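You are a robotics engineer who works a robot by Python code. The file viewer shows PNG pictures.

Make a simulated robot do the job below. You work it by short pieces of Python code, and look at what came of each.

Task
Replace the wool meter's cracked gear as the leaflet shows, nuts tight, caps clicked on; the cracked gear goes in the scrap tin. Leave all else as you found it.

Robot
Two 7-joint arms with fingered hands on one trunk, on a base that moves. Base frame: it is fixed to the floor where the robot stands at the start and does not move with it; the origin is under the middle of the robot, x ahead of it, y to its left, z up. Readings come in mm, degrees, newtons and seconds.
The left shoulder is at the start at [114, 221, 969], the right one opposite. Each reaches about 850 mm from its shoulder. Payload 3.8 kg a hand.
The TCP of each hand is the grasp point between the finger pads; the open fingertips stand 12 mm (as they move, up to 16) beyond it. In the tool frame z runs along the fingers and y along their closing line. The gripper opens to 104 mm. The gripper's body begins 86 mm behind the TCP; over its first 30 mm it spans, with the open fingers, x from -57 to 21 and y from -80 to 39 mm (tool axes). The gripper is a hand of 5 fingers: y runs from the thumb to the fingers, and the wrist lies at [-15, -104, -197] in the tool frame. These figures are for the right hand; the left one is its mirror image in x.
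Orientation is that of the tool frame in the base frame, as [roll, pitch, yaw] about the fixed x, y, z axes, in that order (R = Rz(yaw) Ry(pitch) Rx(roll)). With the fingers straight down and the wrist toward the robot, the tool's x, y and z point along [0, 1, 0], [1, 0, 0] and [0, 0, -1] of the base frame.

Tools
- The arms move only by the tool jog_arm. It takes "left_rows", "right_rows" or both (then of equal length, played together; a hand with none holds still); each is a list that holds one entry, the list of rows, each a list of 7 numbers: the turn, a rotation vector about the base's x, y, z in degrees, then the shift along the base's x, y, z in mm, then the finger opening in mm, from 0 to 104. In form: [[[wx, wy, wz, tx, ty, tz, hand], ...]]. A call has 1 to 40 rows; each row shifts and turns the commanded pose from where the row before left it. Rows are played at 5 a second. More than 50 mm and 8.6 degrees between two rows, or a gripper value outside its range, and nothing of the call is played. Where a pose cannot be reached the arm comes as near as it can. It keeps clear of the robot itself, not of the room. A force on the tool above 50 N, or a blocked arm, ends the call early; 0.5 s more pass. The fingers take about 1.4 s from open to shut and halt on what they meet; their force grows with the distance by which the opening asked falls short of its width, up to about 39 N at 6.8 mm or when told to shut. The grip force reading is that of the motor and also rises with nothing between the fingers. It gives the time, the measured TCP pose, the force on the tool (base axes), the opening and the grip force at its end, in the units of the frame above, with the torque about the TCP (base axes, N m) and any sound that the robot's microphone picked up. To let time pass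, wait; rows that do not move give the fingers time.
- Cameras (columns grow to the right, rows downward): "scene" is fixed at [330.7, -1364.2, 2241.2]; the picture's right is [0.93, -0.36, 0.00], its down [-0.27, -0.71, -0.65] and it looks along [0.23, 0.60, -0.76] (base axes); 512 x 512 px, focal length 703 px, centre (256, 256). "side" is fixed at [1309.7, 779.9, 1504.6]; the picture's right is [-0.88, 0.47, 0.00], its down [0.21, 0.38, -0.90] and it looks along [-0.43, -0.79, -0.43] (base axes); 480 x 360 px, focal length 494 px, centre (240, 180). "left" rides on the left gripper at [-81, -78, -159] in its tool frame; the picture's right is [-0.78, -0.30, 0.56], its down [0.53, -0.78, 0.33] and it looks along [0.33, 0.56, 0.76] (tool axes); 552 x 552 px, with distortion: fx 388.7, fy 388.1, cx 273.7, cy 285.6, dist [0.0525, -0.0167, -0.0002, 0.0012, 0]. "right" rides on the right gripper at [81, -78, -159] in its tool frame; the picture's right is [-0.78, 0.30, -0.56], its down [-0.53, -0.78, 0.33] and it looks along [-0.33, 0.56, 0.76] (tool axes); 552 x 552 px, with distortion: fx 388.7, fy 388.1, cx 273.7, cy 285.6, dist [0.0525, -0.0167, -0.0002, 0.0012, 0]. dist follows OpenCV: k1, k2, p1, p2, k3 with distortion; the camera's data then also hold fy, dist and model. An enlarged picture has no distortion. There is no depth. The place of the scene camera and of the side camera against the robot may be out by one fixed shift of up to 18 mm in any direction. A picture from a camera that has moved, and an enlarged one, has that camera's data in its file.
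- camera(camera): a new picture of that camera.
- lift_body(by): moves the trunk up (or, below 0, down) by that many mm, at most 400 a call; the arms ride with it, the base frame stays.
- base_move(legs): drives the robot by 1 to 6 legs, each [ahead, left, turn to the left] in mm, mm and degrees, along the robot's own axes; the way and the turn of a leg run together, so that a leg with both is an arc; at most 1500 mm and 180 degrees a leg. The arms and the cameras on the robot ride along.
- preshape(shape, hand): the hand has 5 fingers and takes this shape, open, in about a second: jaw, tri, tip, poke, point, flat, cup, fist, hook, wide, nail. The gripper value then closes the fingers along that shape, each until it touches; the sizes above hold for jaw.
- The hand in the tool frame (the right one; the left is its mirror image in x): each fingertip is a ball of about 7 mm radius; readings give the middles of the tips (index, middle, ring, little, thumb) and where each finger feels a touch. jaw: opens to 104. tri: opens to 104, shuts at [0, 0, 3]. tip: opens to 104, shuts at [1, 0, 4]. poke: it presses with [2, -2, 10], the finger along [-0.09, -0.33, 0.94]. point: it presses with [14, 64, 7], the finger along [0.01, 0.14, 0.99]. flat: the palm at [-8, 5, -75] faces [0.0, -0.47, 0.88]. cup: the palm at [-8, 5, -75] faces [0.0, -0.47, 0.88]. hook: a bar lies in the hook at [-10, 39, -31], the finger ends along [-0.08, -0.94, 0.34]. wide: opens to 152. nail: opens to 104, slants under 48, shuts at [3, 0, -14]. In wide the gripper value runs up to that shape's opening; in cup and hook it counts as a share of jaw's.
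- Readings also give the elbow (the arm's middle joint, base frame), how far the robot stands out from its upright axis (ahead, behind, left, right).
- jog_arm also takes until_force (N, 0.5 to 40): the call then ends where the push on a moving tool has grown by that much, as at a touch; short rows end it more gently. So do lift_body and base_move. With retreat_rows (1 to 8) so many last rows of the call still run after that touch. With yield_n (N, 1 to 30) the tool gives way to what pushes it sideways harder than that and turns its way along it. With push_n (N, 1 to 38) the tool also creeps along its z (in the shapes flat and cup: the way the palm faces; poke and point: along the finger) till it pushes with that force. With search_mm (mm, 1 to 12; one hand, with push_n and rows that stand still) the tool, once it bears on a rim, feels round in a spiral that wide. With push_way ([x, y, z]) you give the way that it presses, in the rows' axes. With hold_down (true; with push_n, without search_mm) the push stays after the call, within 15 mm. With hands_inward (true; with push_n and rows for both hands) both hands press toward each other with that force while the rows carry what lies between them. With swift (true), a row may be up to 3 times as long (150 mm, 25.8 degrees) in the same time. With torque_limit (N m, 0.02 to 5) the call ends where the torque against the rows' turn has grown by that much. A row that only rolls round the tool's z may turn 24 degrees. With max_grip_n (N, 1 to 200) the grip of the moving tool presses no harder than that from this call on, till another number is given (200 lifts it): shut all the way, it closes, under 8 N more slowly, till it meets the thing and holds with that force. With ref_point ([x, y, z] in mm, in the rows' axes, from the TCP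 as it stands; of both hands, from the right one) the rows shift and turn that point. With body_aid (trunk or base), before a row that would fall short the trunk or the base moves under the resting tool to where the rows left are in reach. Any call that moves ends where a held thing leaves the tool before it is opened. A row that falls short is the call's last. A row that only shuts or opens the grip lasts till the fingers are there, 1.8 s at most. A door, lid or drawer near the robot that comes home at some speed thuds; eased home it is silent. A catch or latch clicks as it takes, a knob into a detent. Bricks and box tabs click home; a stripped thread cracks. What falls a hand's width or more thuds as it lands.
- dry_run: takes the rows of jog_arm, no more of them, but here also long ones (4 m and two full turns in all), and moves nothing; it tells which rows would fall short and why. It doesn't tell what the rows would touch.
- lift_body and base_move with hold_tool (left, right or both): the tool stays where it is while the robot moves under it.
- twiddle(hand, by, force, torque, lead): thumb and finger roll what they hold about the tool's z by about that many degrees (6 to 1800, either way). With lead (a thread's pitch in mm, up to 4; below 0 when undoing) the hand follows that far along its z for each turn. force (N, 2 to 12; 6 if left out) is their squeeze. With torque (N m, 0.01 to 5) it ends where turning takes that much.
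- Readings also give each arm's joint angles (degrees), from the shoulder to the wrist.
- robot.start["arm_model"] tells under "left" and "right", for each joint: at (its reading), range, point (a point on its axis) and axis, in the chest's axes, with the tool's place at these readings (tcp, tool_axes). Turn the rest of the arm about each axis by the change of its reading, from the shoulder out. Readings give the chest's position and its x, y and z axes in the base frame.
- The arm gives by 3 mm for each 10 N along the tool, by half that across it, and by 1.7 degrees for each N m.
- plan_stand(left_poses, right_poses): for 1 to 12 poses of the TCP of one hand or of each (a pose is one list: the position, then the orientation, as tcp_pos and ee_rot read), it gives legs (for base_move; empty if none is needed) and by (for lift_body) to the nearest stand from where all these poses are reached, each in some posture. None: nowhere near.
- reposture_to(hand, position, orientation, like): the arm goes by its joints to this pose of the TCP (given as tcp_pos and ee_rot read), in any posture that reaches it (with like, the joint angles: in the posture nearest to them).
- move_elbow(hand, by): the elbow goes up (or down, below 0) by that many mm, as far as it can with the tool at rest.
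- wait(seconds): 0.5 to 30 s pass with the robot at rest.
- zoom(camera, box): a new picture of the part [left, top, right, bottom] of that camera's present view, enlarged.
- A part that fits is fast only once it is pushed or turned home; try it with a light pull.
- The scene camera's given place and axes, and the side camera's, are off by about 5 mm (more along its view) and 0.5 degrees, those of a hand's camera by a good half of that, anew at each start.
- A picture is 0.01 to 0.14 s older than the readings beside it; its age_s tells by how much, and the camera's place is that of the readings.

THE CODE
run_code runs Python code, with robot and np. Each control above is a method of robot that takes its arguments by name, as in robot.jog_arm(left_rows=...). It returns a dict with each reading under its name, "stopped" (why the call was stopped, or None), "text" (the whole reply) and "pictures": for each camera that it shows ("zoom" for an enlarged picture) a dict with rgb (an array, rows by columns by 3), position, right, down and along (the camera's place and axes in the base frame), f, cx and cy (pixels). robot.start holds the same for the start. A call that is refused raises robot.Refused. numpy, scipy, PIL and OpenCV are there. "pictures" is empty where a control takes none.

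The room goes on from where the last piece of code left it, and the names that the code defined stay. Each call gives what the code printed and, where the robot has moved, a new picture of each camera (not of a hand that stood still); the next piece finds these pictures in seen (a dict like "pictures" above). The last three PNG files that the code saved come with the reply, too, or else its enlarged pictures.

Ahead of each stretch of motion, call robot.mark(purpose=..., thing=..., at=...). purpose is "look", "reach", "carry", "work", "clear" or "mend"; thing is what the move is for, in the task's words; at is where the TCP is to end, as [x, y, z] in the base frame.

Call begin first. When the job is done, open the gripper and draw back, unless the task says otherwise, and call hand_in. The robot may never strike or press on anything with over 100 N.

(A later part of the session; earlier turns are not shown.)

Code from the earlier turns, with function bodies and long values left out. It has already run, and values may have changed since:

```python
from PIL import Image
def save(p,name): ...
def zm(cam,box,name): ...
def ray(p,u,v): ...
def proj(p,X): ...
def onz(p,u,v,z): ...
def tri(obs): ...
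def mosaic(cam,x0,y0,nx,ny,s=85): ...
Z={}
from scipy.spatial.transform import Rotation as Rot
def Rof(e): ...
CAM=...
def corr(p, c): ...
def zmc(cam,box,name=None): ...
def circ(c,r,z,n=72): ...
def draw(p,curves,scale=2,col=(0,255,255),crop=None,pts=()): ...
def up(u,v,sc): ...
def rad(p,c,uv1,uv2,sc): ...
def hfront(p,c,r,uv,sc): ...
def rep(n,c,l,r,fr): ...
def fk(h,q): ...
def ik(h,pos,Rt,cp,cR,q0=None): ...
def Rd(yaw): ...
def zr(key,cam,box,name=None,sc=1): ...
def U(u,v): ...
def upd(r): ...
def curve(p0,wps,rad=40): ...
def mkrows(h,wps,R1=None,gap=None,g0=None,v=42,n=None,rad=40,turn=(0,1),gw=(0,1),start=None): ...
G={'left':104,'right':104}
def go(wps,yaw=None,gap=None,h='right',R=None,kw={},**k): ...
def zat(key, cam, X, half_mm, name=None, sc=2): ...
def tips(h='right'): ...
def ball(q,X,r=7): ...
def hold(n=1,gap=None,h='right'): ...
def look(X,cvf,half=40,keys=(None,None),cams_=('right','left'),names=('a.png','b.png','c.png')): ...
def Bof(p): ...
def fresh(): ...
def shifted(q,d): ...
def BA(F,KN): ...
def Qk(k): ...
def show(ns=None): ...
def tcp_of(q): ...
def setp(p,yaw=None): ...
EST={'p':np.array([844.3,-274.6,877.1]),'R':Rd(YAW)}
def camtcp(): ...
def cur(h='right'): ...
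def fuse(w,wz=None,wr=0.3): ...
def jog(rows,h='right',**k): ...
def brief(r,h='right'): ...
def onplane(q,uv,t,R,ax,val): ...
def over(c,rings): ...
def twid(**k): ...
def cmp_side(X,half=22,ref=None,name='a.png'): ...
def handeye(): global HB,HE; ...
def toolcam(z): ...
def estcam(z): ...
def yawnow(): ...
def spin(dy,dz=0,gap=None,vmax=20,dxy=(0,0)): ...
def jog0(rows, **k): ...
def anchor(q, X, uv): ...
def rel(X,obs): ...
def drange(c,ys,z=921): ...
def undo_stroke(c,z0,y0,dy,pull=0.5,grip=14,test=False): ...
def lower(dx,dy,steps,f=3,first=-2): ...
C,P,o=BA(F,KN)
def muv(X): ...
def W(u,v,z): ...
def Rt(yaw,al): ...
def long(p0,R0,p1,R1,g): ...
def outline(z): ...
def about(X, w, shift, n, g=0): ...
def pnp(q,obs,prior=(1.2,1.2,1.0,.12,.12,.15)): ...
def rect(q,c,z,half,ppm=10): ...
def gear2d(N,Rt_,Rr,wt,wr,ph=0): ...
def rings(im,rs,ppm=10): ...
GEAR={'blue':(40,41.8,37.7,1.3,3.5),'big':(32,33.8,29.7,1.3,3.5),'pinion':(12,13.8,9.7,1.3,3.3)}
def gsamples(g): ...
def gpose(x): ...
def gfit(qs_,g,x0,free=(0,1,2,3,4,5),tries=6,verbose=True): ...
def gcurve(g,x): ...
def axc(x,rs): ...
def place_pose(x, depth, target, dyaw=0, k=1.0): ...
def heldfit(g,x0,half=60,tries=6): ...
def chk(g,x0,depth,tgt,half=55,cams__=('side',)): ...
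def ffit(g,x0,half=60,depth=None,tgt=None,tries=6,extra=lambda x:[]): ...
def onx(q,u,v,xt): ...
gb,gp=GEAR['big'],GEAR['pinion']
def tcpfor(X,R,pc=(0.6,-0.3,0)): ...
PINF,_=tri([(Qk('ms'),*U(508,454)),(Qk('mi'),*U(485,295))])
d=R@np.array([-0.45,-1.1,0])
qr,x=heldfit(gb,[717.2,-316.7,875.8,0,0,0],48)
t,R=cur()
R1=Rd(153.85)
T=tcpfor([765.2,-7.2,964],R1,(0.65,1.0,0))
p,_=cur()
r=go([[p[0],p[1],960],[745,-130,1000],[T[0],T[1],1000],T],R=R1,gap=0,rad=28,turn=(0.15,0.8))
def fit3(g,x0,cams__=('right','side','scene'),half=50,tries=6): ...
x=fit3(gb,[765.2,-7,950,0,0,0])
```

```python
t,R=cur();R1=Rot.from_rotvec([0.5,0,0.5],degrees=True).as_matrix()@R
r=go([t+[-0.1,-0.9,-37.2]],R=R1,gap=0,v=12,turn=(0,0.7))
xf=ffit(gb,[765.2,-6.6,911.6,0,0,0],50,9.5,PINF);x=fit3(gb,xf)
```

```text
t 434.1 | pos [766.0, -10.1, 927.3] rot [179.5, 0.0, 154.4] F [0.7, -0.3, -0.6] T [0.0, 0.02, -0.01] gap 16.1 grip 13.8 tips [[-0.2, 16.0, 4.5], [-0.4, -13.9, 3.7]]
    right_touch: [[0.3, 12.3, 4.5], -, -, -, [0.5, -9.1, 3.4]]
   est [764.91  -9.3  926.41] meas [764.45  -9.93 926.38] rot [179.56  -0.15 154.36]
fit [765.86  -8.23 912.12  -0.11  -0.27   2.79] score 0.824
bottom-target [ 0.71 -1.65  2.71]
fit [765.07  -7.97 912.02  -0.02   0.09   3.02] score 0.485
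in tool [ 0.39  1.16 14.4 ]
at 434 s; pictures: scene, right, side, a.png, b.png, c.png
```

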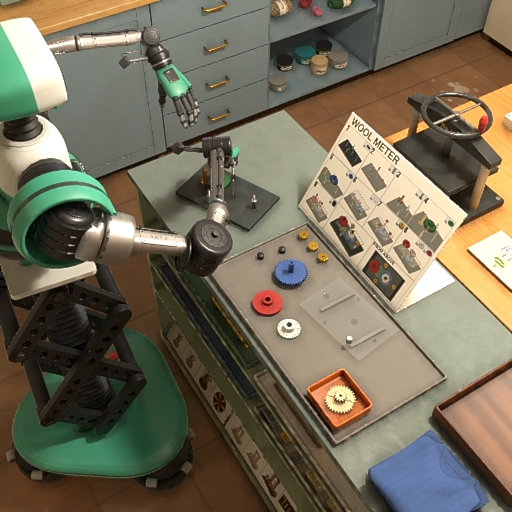

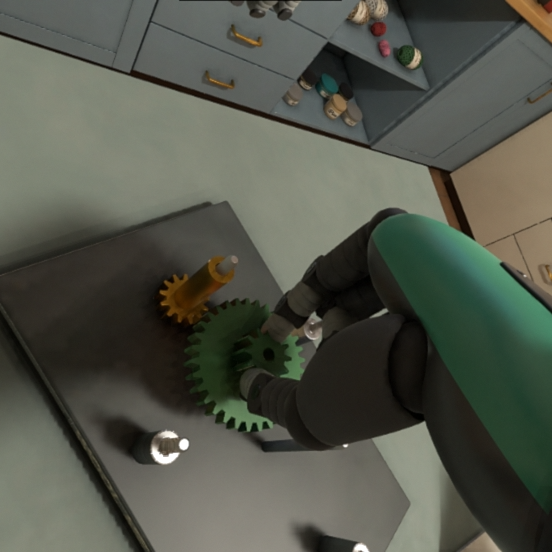

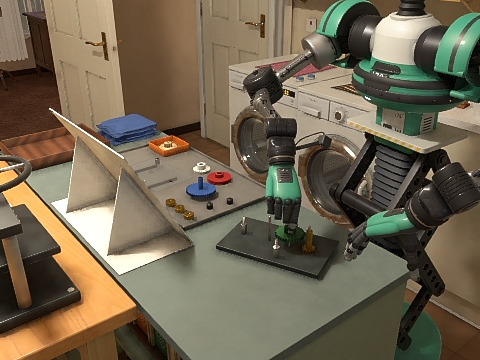

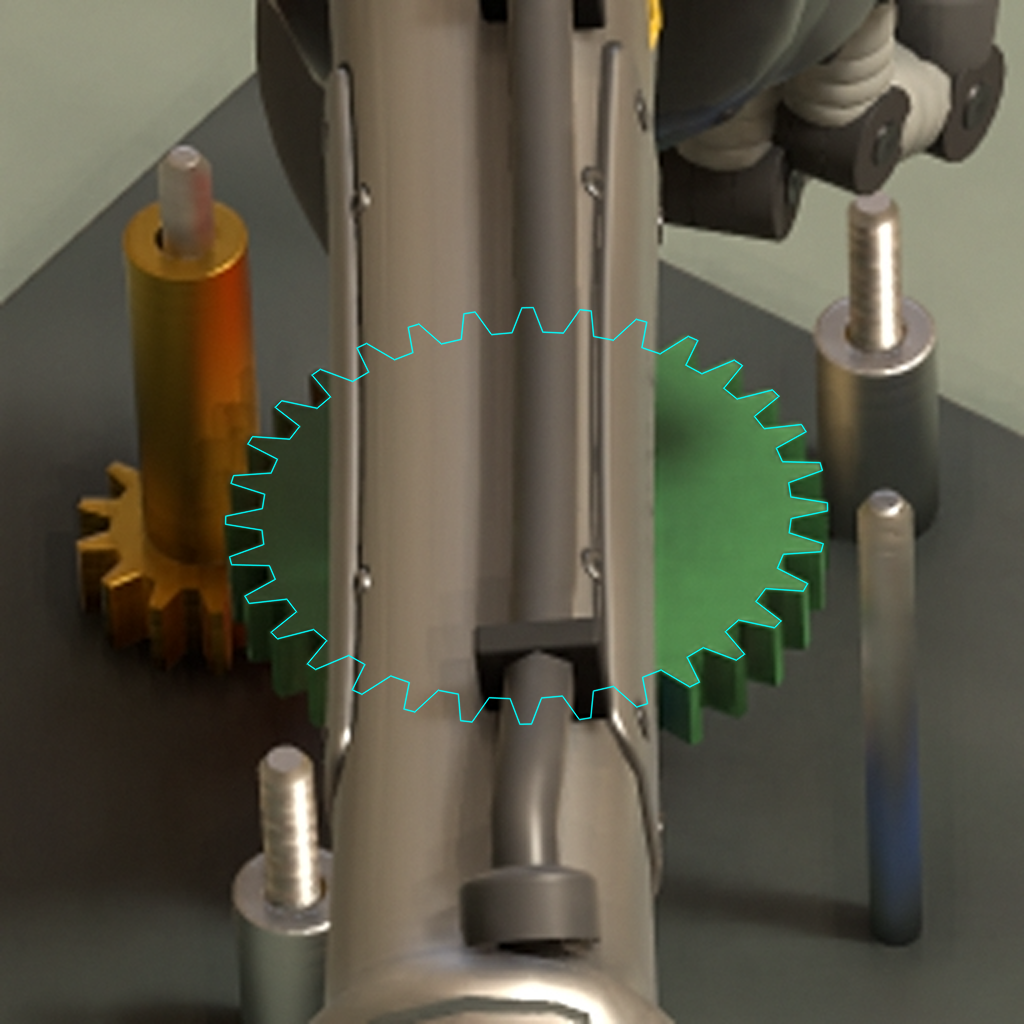

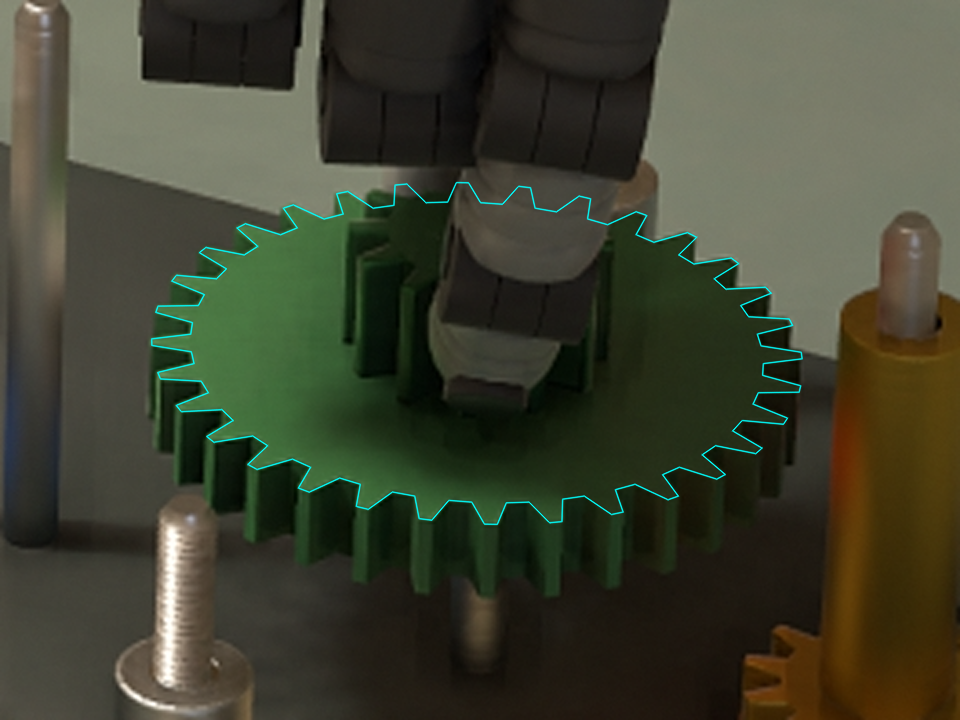

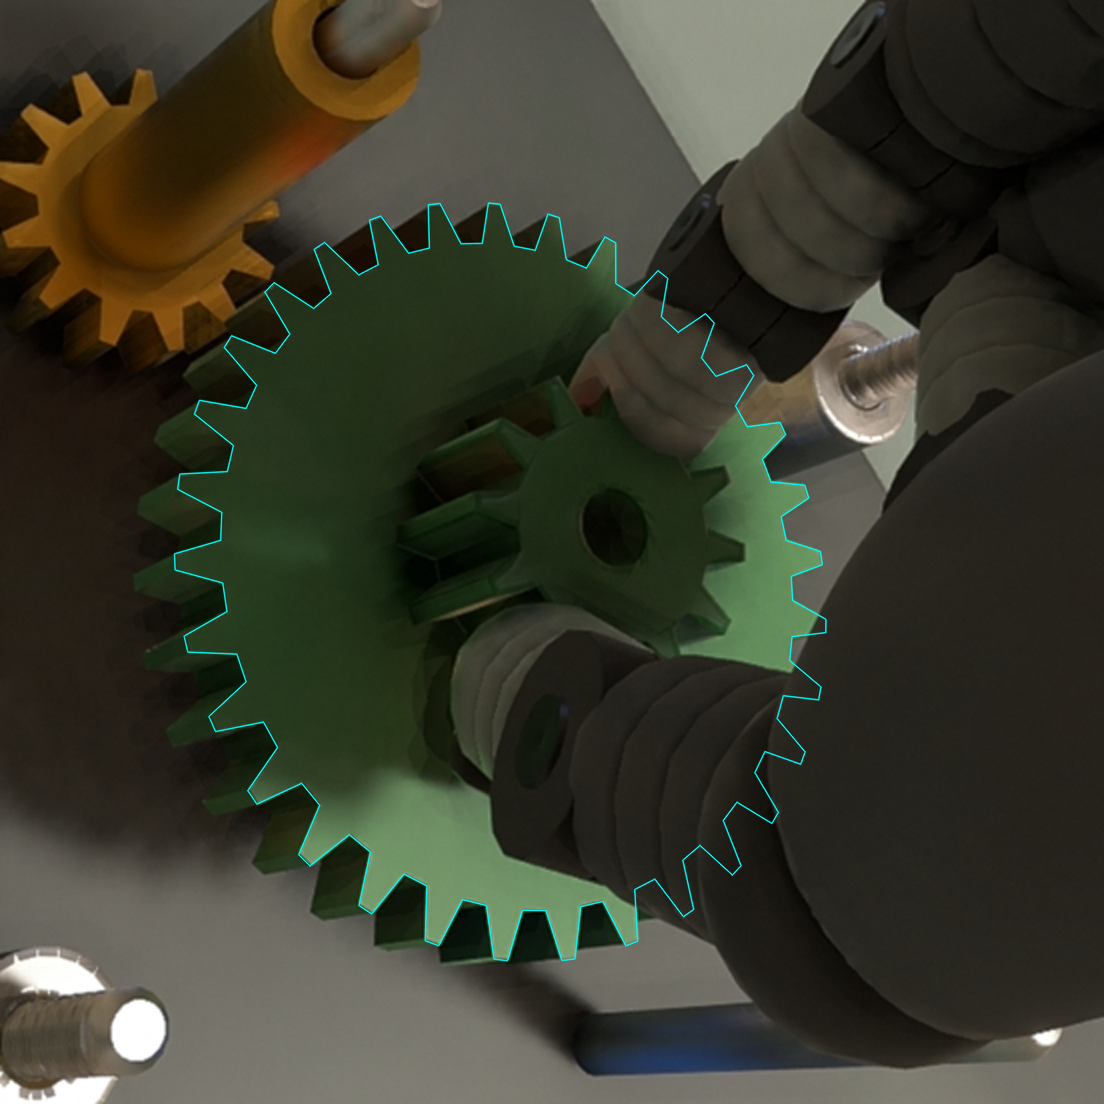

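```python
r=jog([[0,0,0.2,-0.6,1.35,-0.8,0],[0,0,0,0,0,-1,0]]+[[0,0,0,0,0,-dz,0] for dz in(1.5,2,3,3,3,1.7)],until_force=4)
xf=ffit(gb,[765.2,-6.6,EST['p'][2]-14.4,0,0,0],50,9.5,PINF);x=fit3(gb,xf)
```

```text
t 436.1 | pos [765.1, -8.8, 910.8] rot [179.6, -0.2, 154.8] F [-0.3, 0.2, 0.3] T [0.03, -0.01, -0.01] gap 16.3 grip 13.6 tips [[-0.2, 16.0, 4.5], [0.6, -13.8, 2.8]]
    right_touch: [[0.0, 12.0, 4.5], -, -, -, [1.5, -8.2, 2.4]]
   est [764.32  -8.22 910.38] meas [764.38  -9.02 910.32] rot [179.57  -0.17 154.63]
fit [765.4   -6.79 896.65   0.03  -0.11   1.61] score 0.842
bottom-target [  0.23  -0.19 -12.76]
fit [764.16  -6.63 895.87   0.2    0.14   1.53] score 0.525
in tool [ 0.79  1.26 14.53]
at 436 s; pictures: scene, right, side, a.png, b.png, c.png
```

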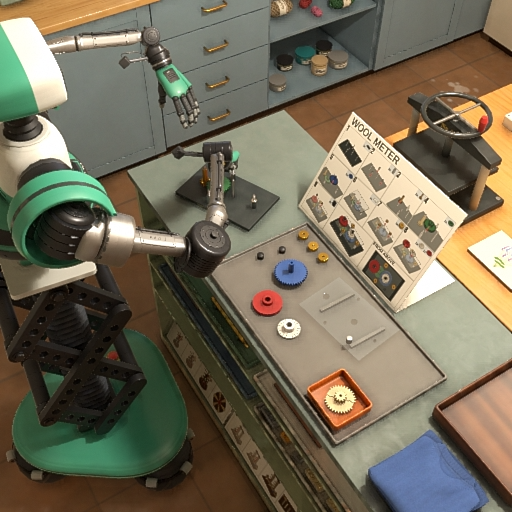

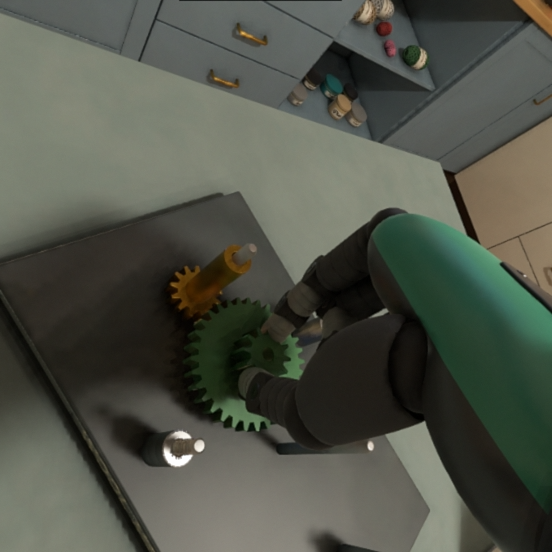

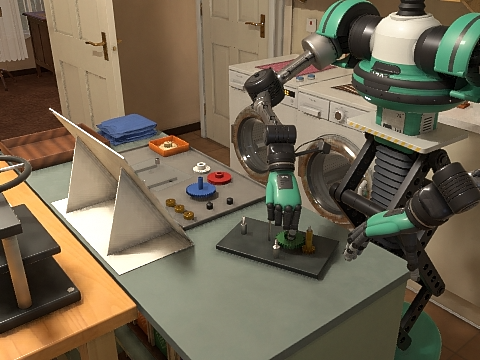

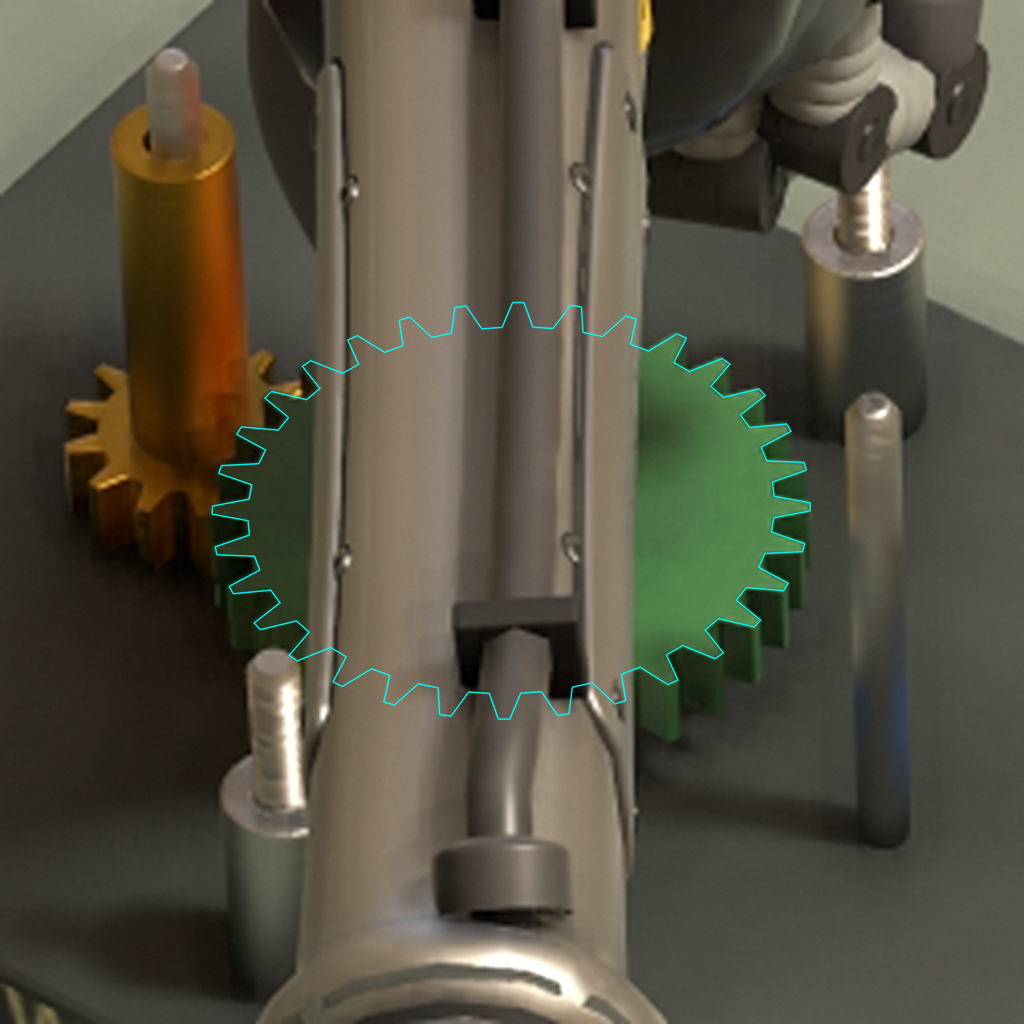

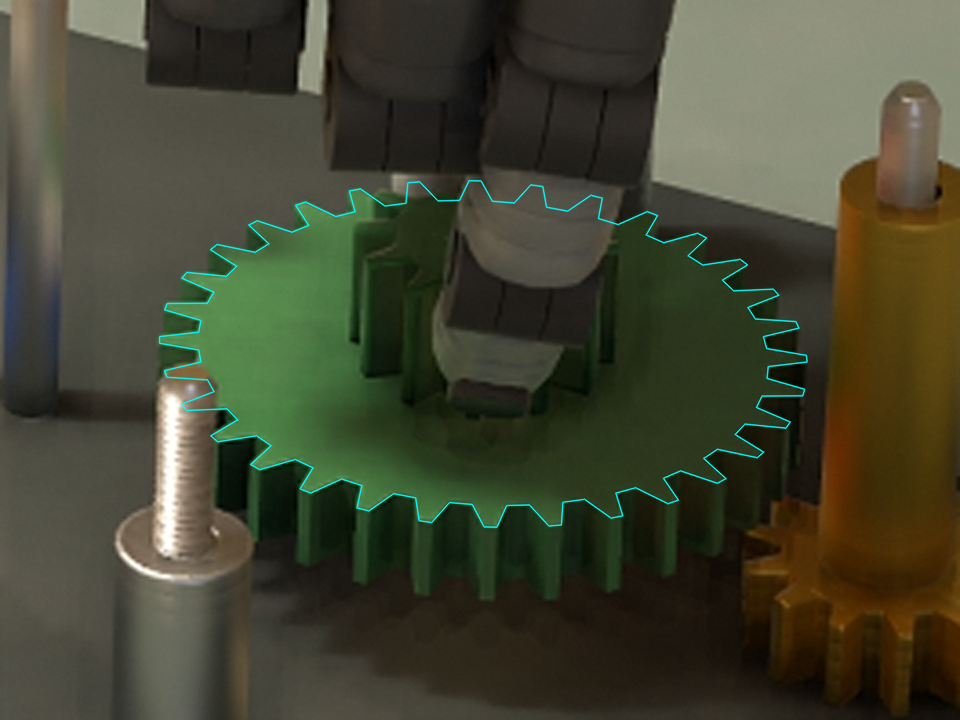

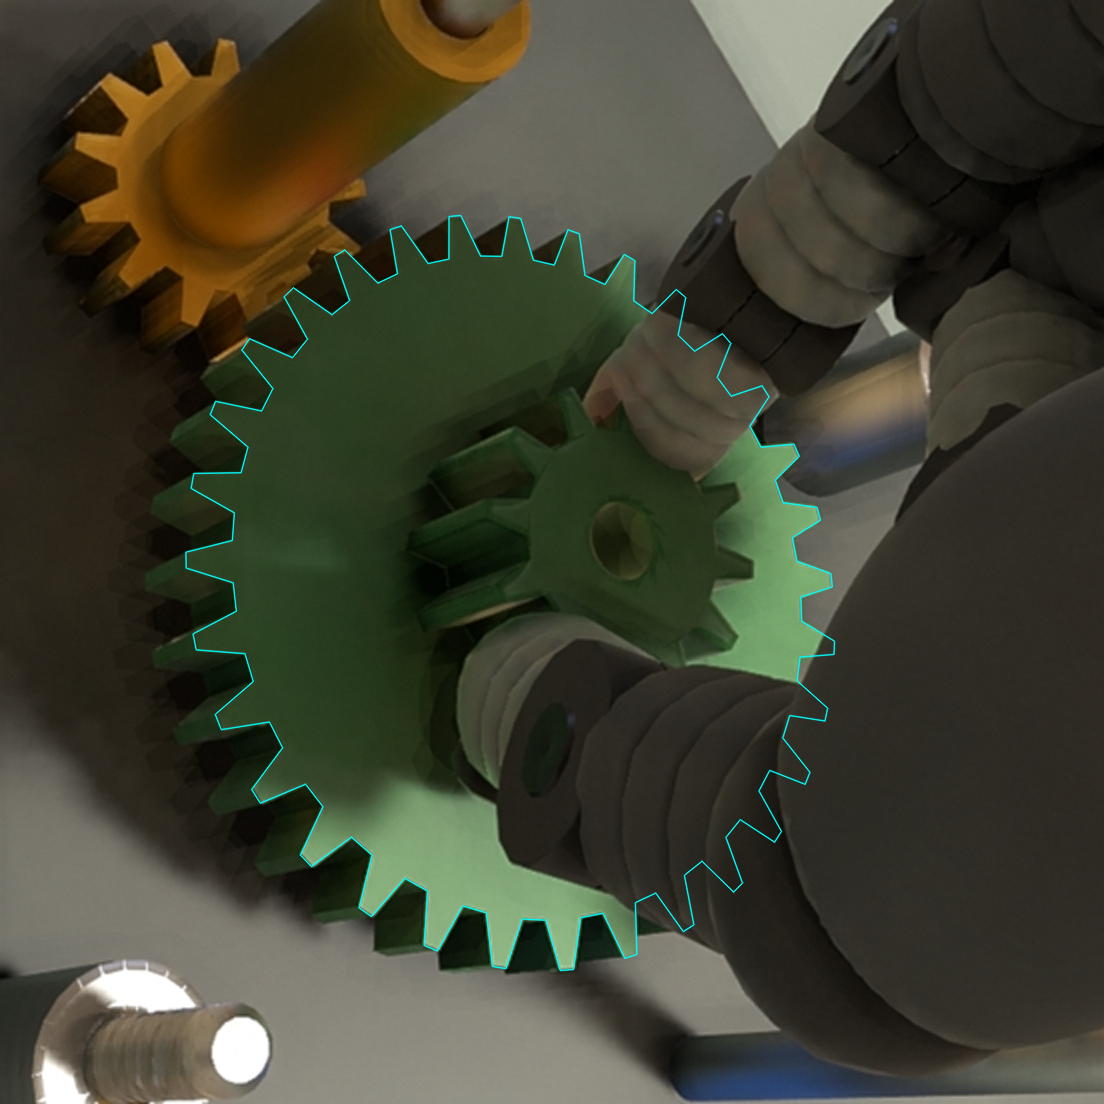

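```python
r=jog([[0,0,1.4,0,0,-1,0]]+[[0,0,0,0,0,-dz,0] for dz in(1.5,2,3,3,2,1.5,1.5)],until_force=4)
xf=ffit(gb,[765.2,-6.6,EST['p'][2]-14.2,0,0,0],50,9.5,PINF);x=fit3(gb,xf)
```

```text
t 438.5 | pos [765.1, -9.2, 897.9] rot [179.6, -0.1, 155.7] F [-0.4, 0.5, 1.5] T [-0.02, -0.03, 0.0] gap 16.3 grip 14.0 tips [[-0.2, 16.0, 4.5], [0.6, -13.8, 2.8]]
    right_touch: [[-0.1, 11.6, 4.1], -, -, -, [1.1, -9.2, 2.7]]
    stopped in row 8 (right hand): the force on the tool changed by as much as was asked; the commanded pose now lies on the row's line, as far along as the tool got
   est [764.32  -8.36 897.7 ] meas [764.31  -8.78 897.7 ] rot [179.6  -0.1 155.7]
fit [765.36  -6.69 883.78  -0.03  -0.13   2.16] score 0.796
bottom-target [  0.19  -0.1  -25.63]
fit [764.27  -6.77 883.3    0.15   0.15   2.17] score 0.548
in tool [ 0.68  1.33 14.41]
at 438 s; pictures: scene, right, side, a.png, b.png, c.png
```

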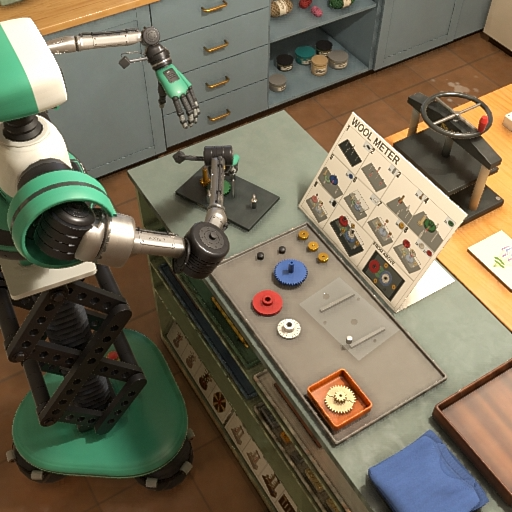

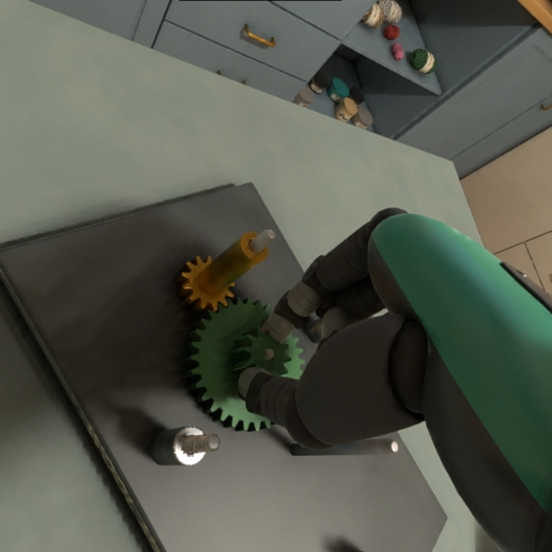

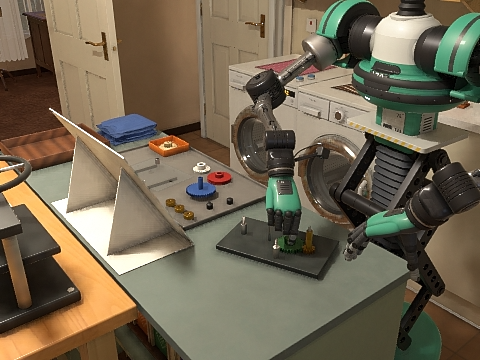

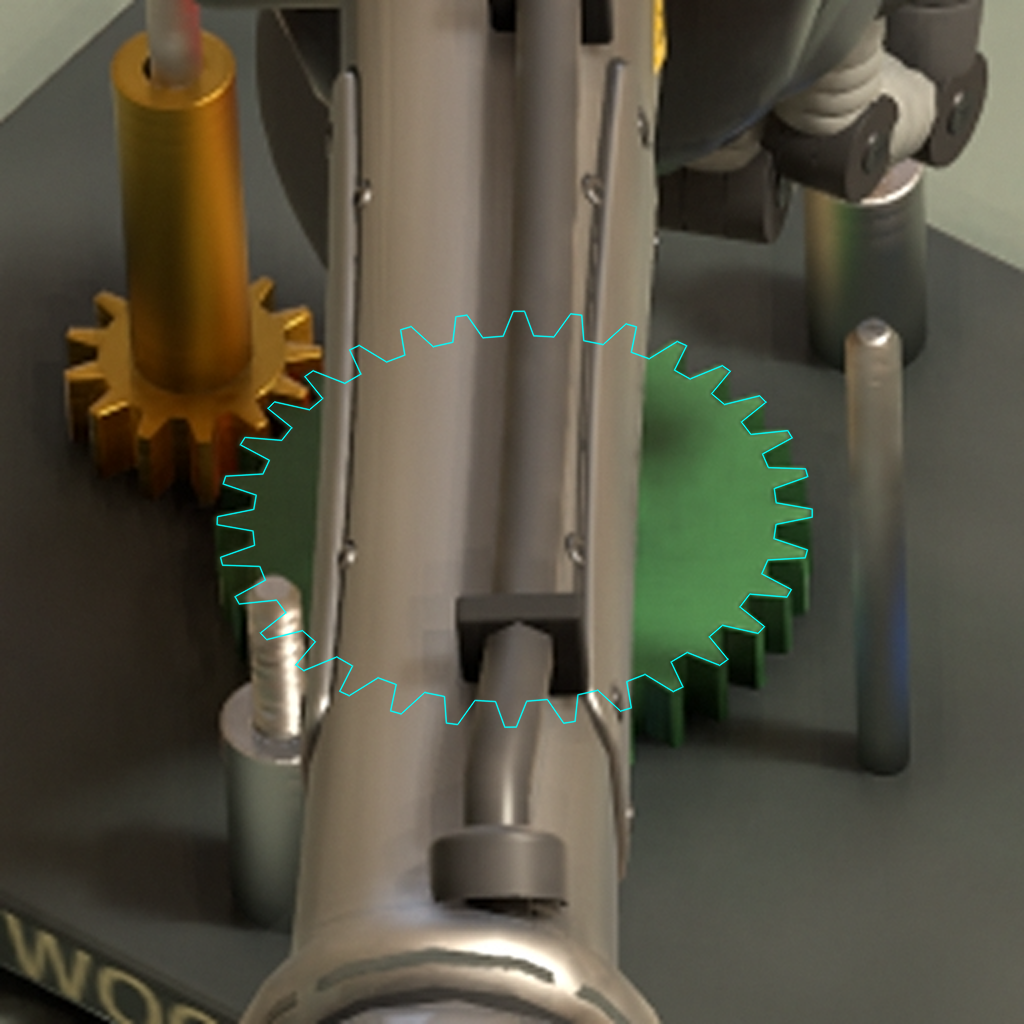

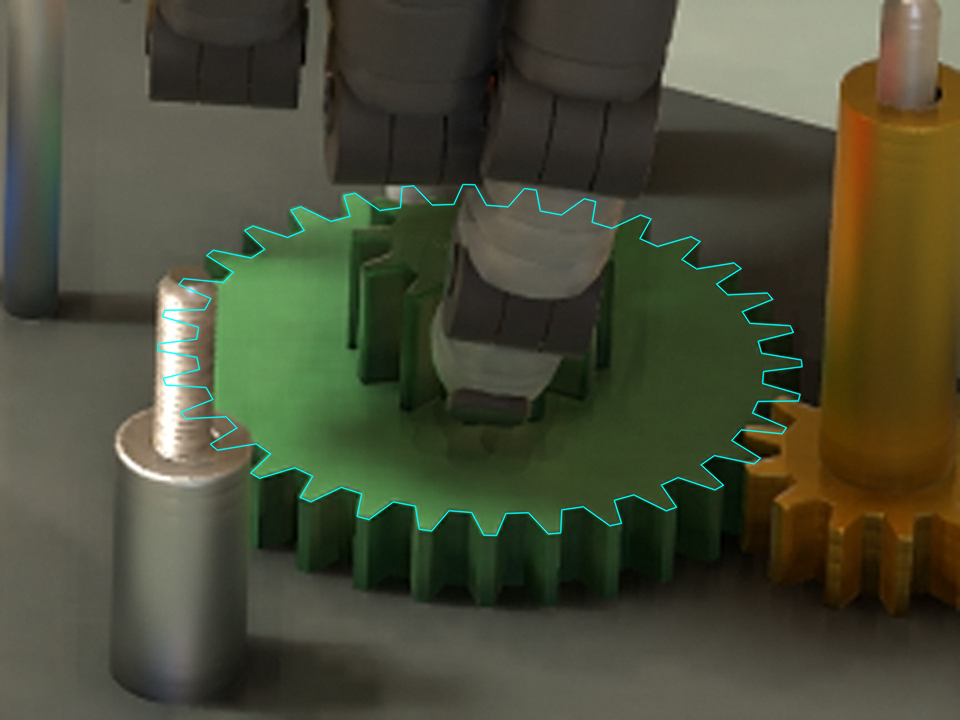

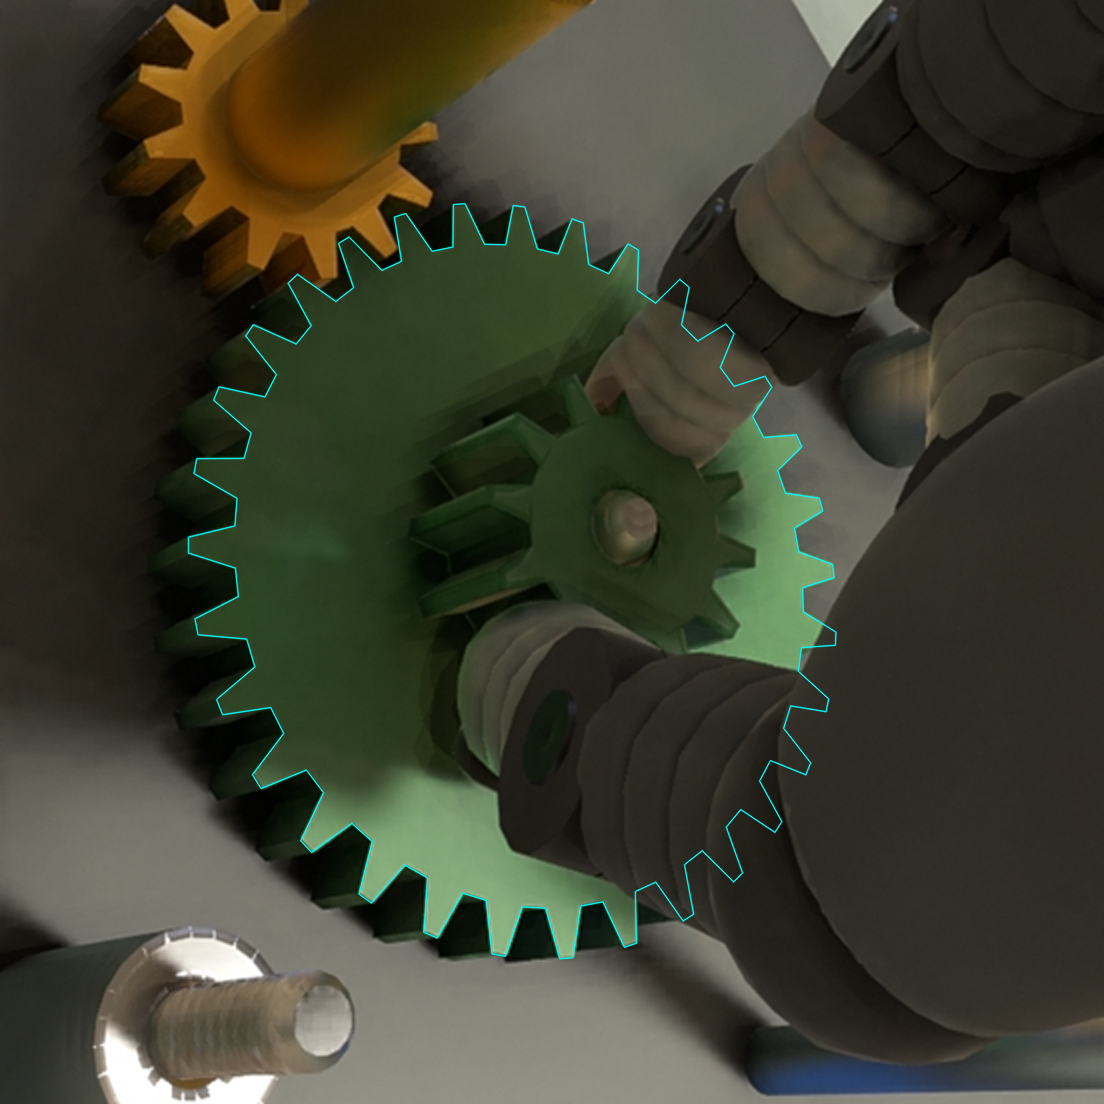

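```python
robot.mark(purpose='clear',thing='green gear',at=[764,-8,960])
jog(hold(1,29))
p,_=cur();T=tcpfor([831.4,-357.2,926],Rd(99),(0.8,-0.3,0))
robot.mark(purpose='reach',thing='blue gear',at=[T[0],T[1],914.5])
r=go([[p[0],p[1],990],[T[0],T[1],975],T],99,26,rad=30,turn=(0.18,0.85),gw=(0.2,0.7))
g=GEAR['blue'];x=fit3(g,[831.5,-357,886,0,0,0],half=60)
qs=zat('ms','scene',[775,-20,900],62);qi=zat('mi','side',[775,-20,905],62)
xG=gfit([qs,qi],gb,[765.2,-6.6,883.8,0,0,0],free=(0,1,2,5));xP=gfit([qs,qi],gp,[765.2,-6.6,897.8,0,0,0],free=(0,1,2,5))
for q,n in((qs,'a.png'),(qi,'b.png')): Image.fromarray(draw(q,[gcurve(gb,xG),gcurve(gp,xP)],2)).save(n)
```

```text
t 440.0 | pos [765.2, -9.2, 897.4] rot [179.6, -0.1, 155.7] F [-0.6, 0.1, 1.4] T [0.02, 0.01, 0.03] gap 29.3 grip 0.0 tips [[0.0, 21.3, 3.2], [0.0, -23.2, 2.8]]
    right_mean force: [-0.42, -0.08, 0.65]
   est [764.34  -8.47 897.57] meas [764.38  -8.8  897.18] rot [179.6  -0.1 155.7]
t 443.4 | pos [833.3, -358.2, 924.7] rot [-180.0, -0.4, 99.3] F [0.5, 0.1, -0.1] T [0.04, 0.03, -0.01] gap 26.0 grip 0.1 tips [[-0.3, 20.6, 3.7], [0.0, -20.9, 3.2]]
   est [ 832.09 -357.99  925.64] meas [ 832.91 -358.14  924.57] rot [-180.     -0.12   99.09]
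fit [ 831.2  -355.89  885.29    0.12   -0.04    7.88] score 0.486
in tool [ 2.13 -0.55 40.36]
fit [765.24  -6.78 883.91   0.     0.     2.19] score 1.181
fit [765.36  -6.87 897.97   0.     0.    22.73] score 1.165
at 443 s; pictures: scene, right, side, c.png, a.png, b.png
```

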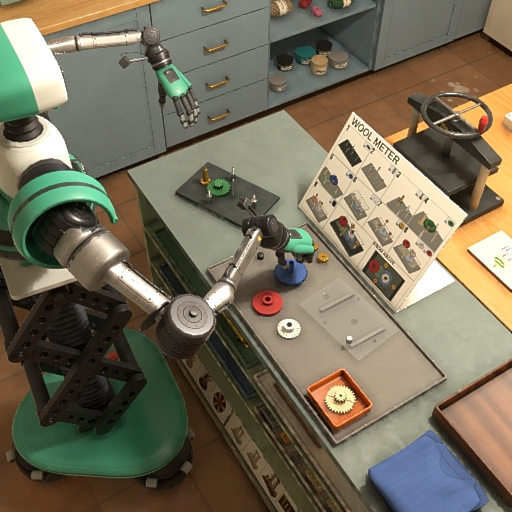

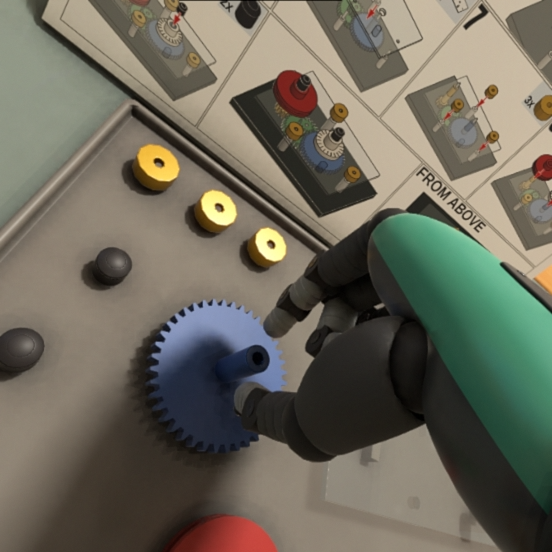

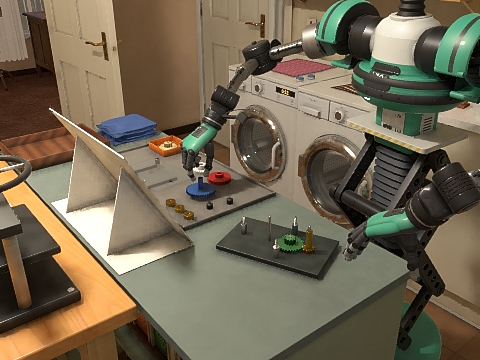

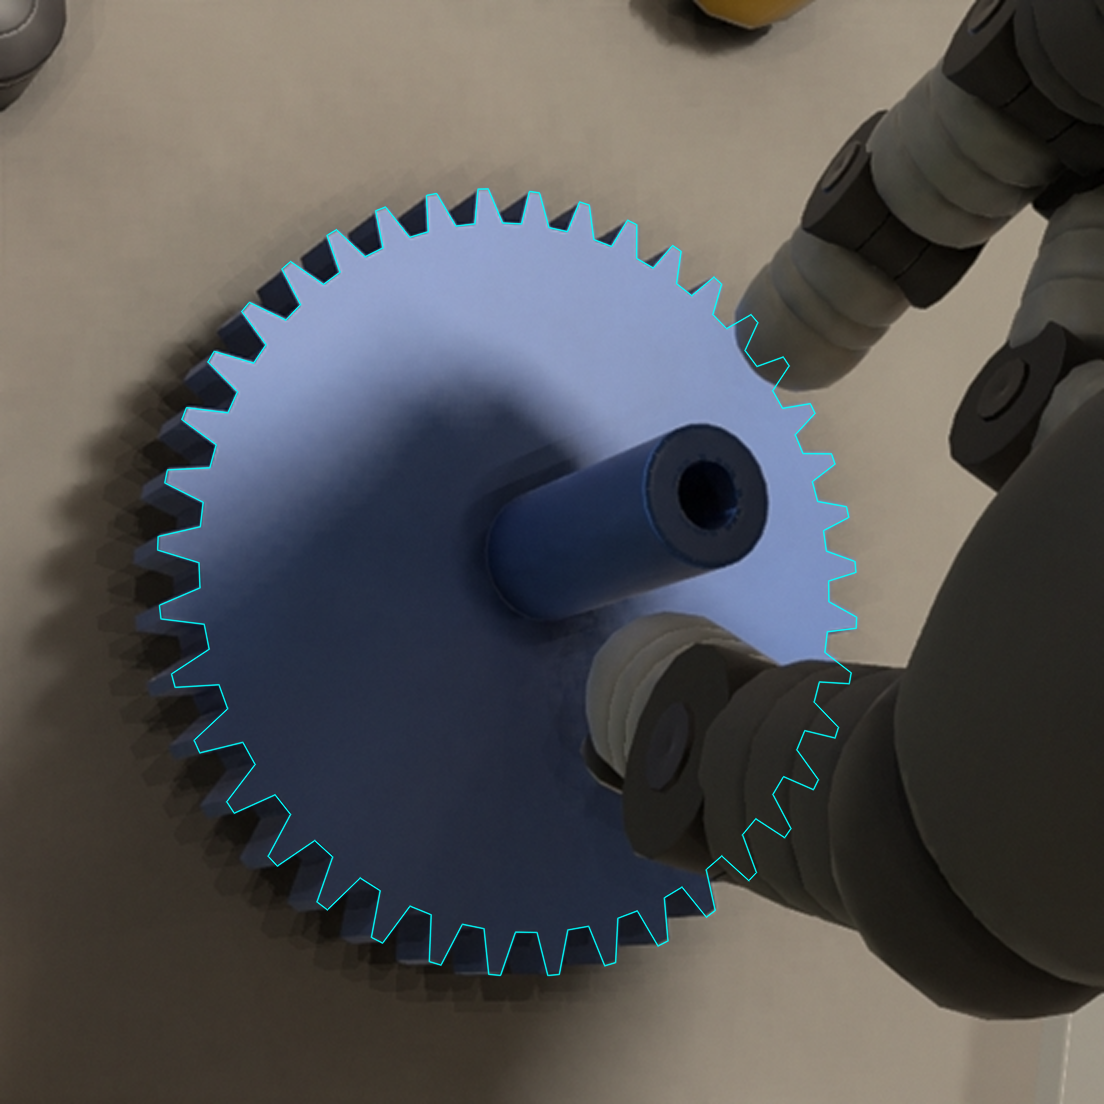

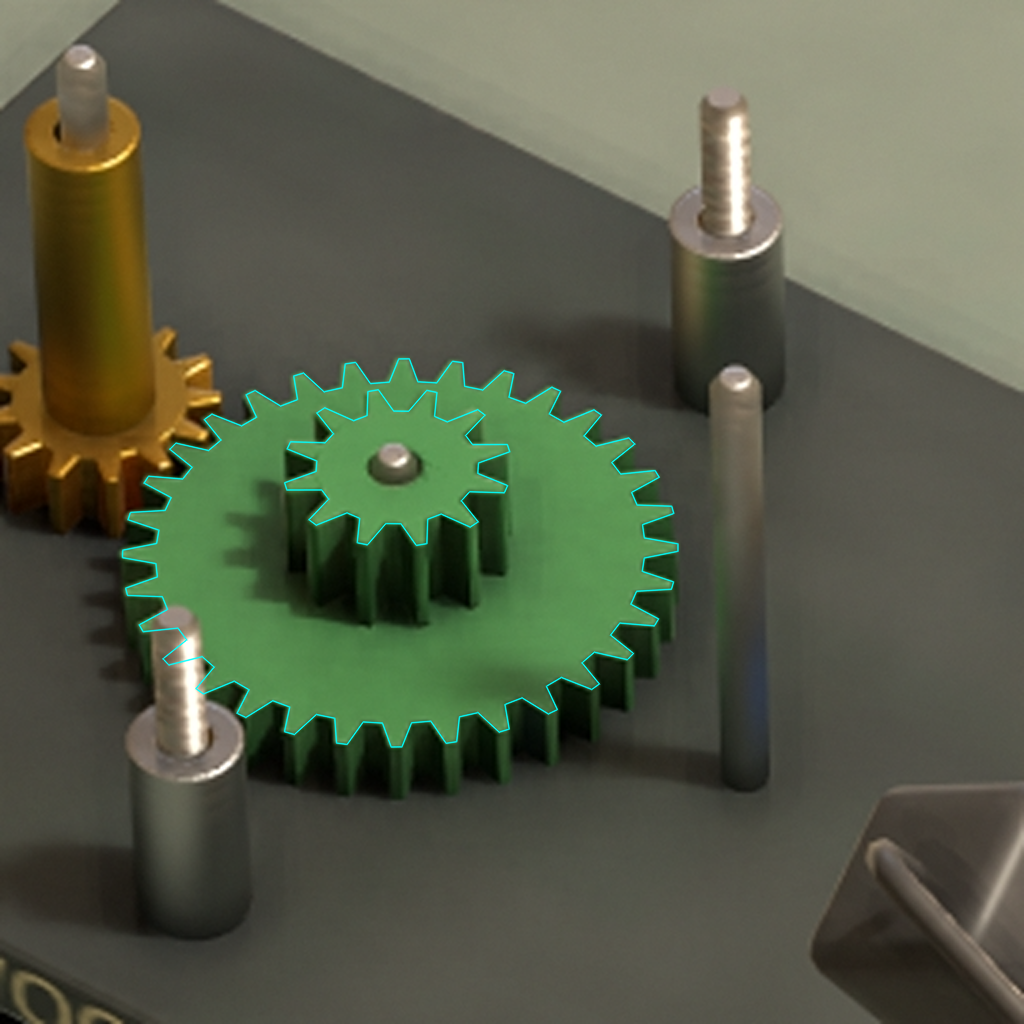

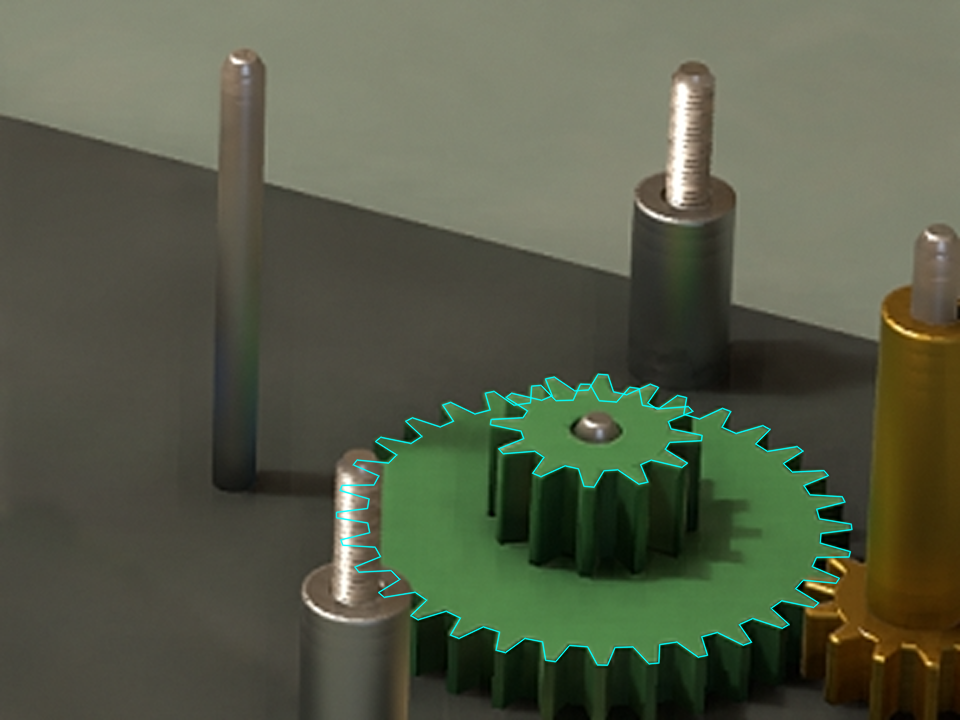

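```python
FX={}
for n,a,b in[('pinD',(736,375),(243,55)),('nutA',(176,616),(693,68)),('nutB',(724,99),(358,457)),('pinR',(81,55),(937,231))]:
    FX[n],res=tri([(qs,*U(*a)),(qi,*U(*b))]);print(n,FX[n],P[n],np.round(res,2))
Z['msG']=Z['ms'];CAM['msG']='scene';Z['miG']=Z['mi'];CAM['miG']='side'
t,R=cur();d=R@np.array([0.9,-0.5,0]);T=np.array([t[0]+d[0],t[1]+d[1],t[2]-11.8])
r=go([T],gap=24,v=7,kw=dict(until_force=4))
if not r['stopped']:
    r=jog(hold(1,0),max_grip_n=12)
x=fit3(g,[831.5,-357,886,0,0,0],half=60)
```

```text
pinD [794.2  -49.63 941.09] [793.82 -50.34 940.29] [0.05 0.05]
nutA [725.14 -45.22 921.94] [724.85 -45.76 921.55] [0.07 0.07]
nutB [816.46  15.35 921.95] [816.23  15.31 921.64] [0.11 0.11]
pinR [740.42  31.09 940.82] [740.03  30.3  940.42] [0.17 0.17]
t 444.3 | pos [832.3, -359.0, 914.2] rot [-180.0, -0.4, 99.3] F [0.2, 0.4, 0.8] T [0.02, -0.04, -0.01] gap 24.5 grip 0.0 tips [[-0.3, 20.6, 3.7], [-0.5, -20.0, 2.9]]
   est [ 831.63 -357.5   913.83] meas [ 832.15 -358.44  913.78] rot [-180.     -0.2    99.15]
t 445.8 | pos [832.4, -359.1, 913.8] rot [-180.0, -0.4, 99.3] F [1.0, 0.5, -0.4] T [-0.03, 0.02, 0.02] gap 7.2 grip 12.1 tips [[1.2, 10.8, 3.0], [0.1, -11.4, 3.6]]
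    right_mean force: [0.01, -0.15, 0.32]
    right_touch: [[0.5, 6.6, 4.4], -, -, -, [0.1, -5.6, 2.9]]
   est [ 831.79 -357.75  913.72] meas [ 832.27 -358.5   913.41] rot [-180.     -0.26   99.2 ]
fit [ 831.21 -356.82  885.51   -0.26    2.2     1.03] score 0.496
in tool [ 0.88 -0.43 28.21]
at 446 s; pictures: scene, right, side, c.png
```

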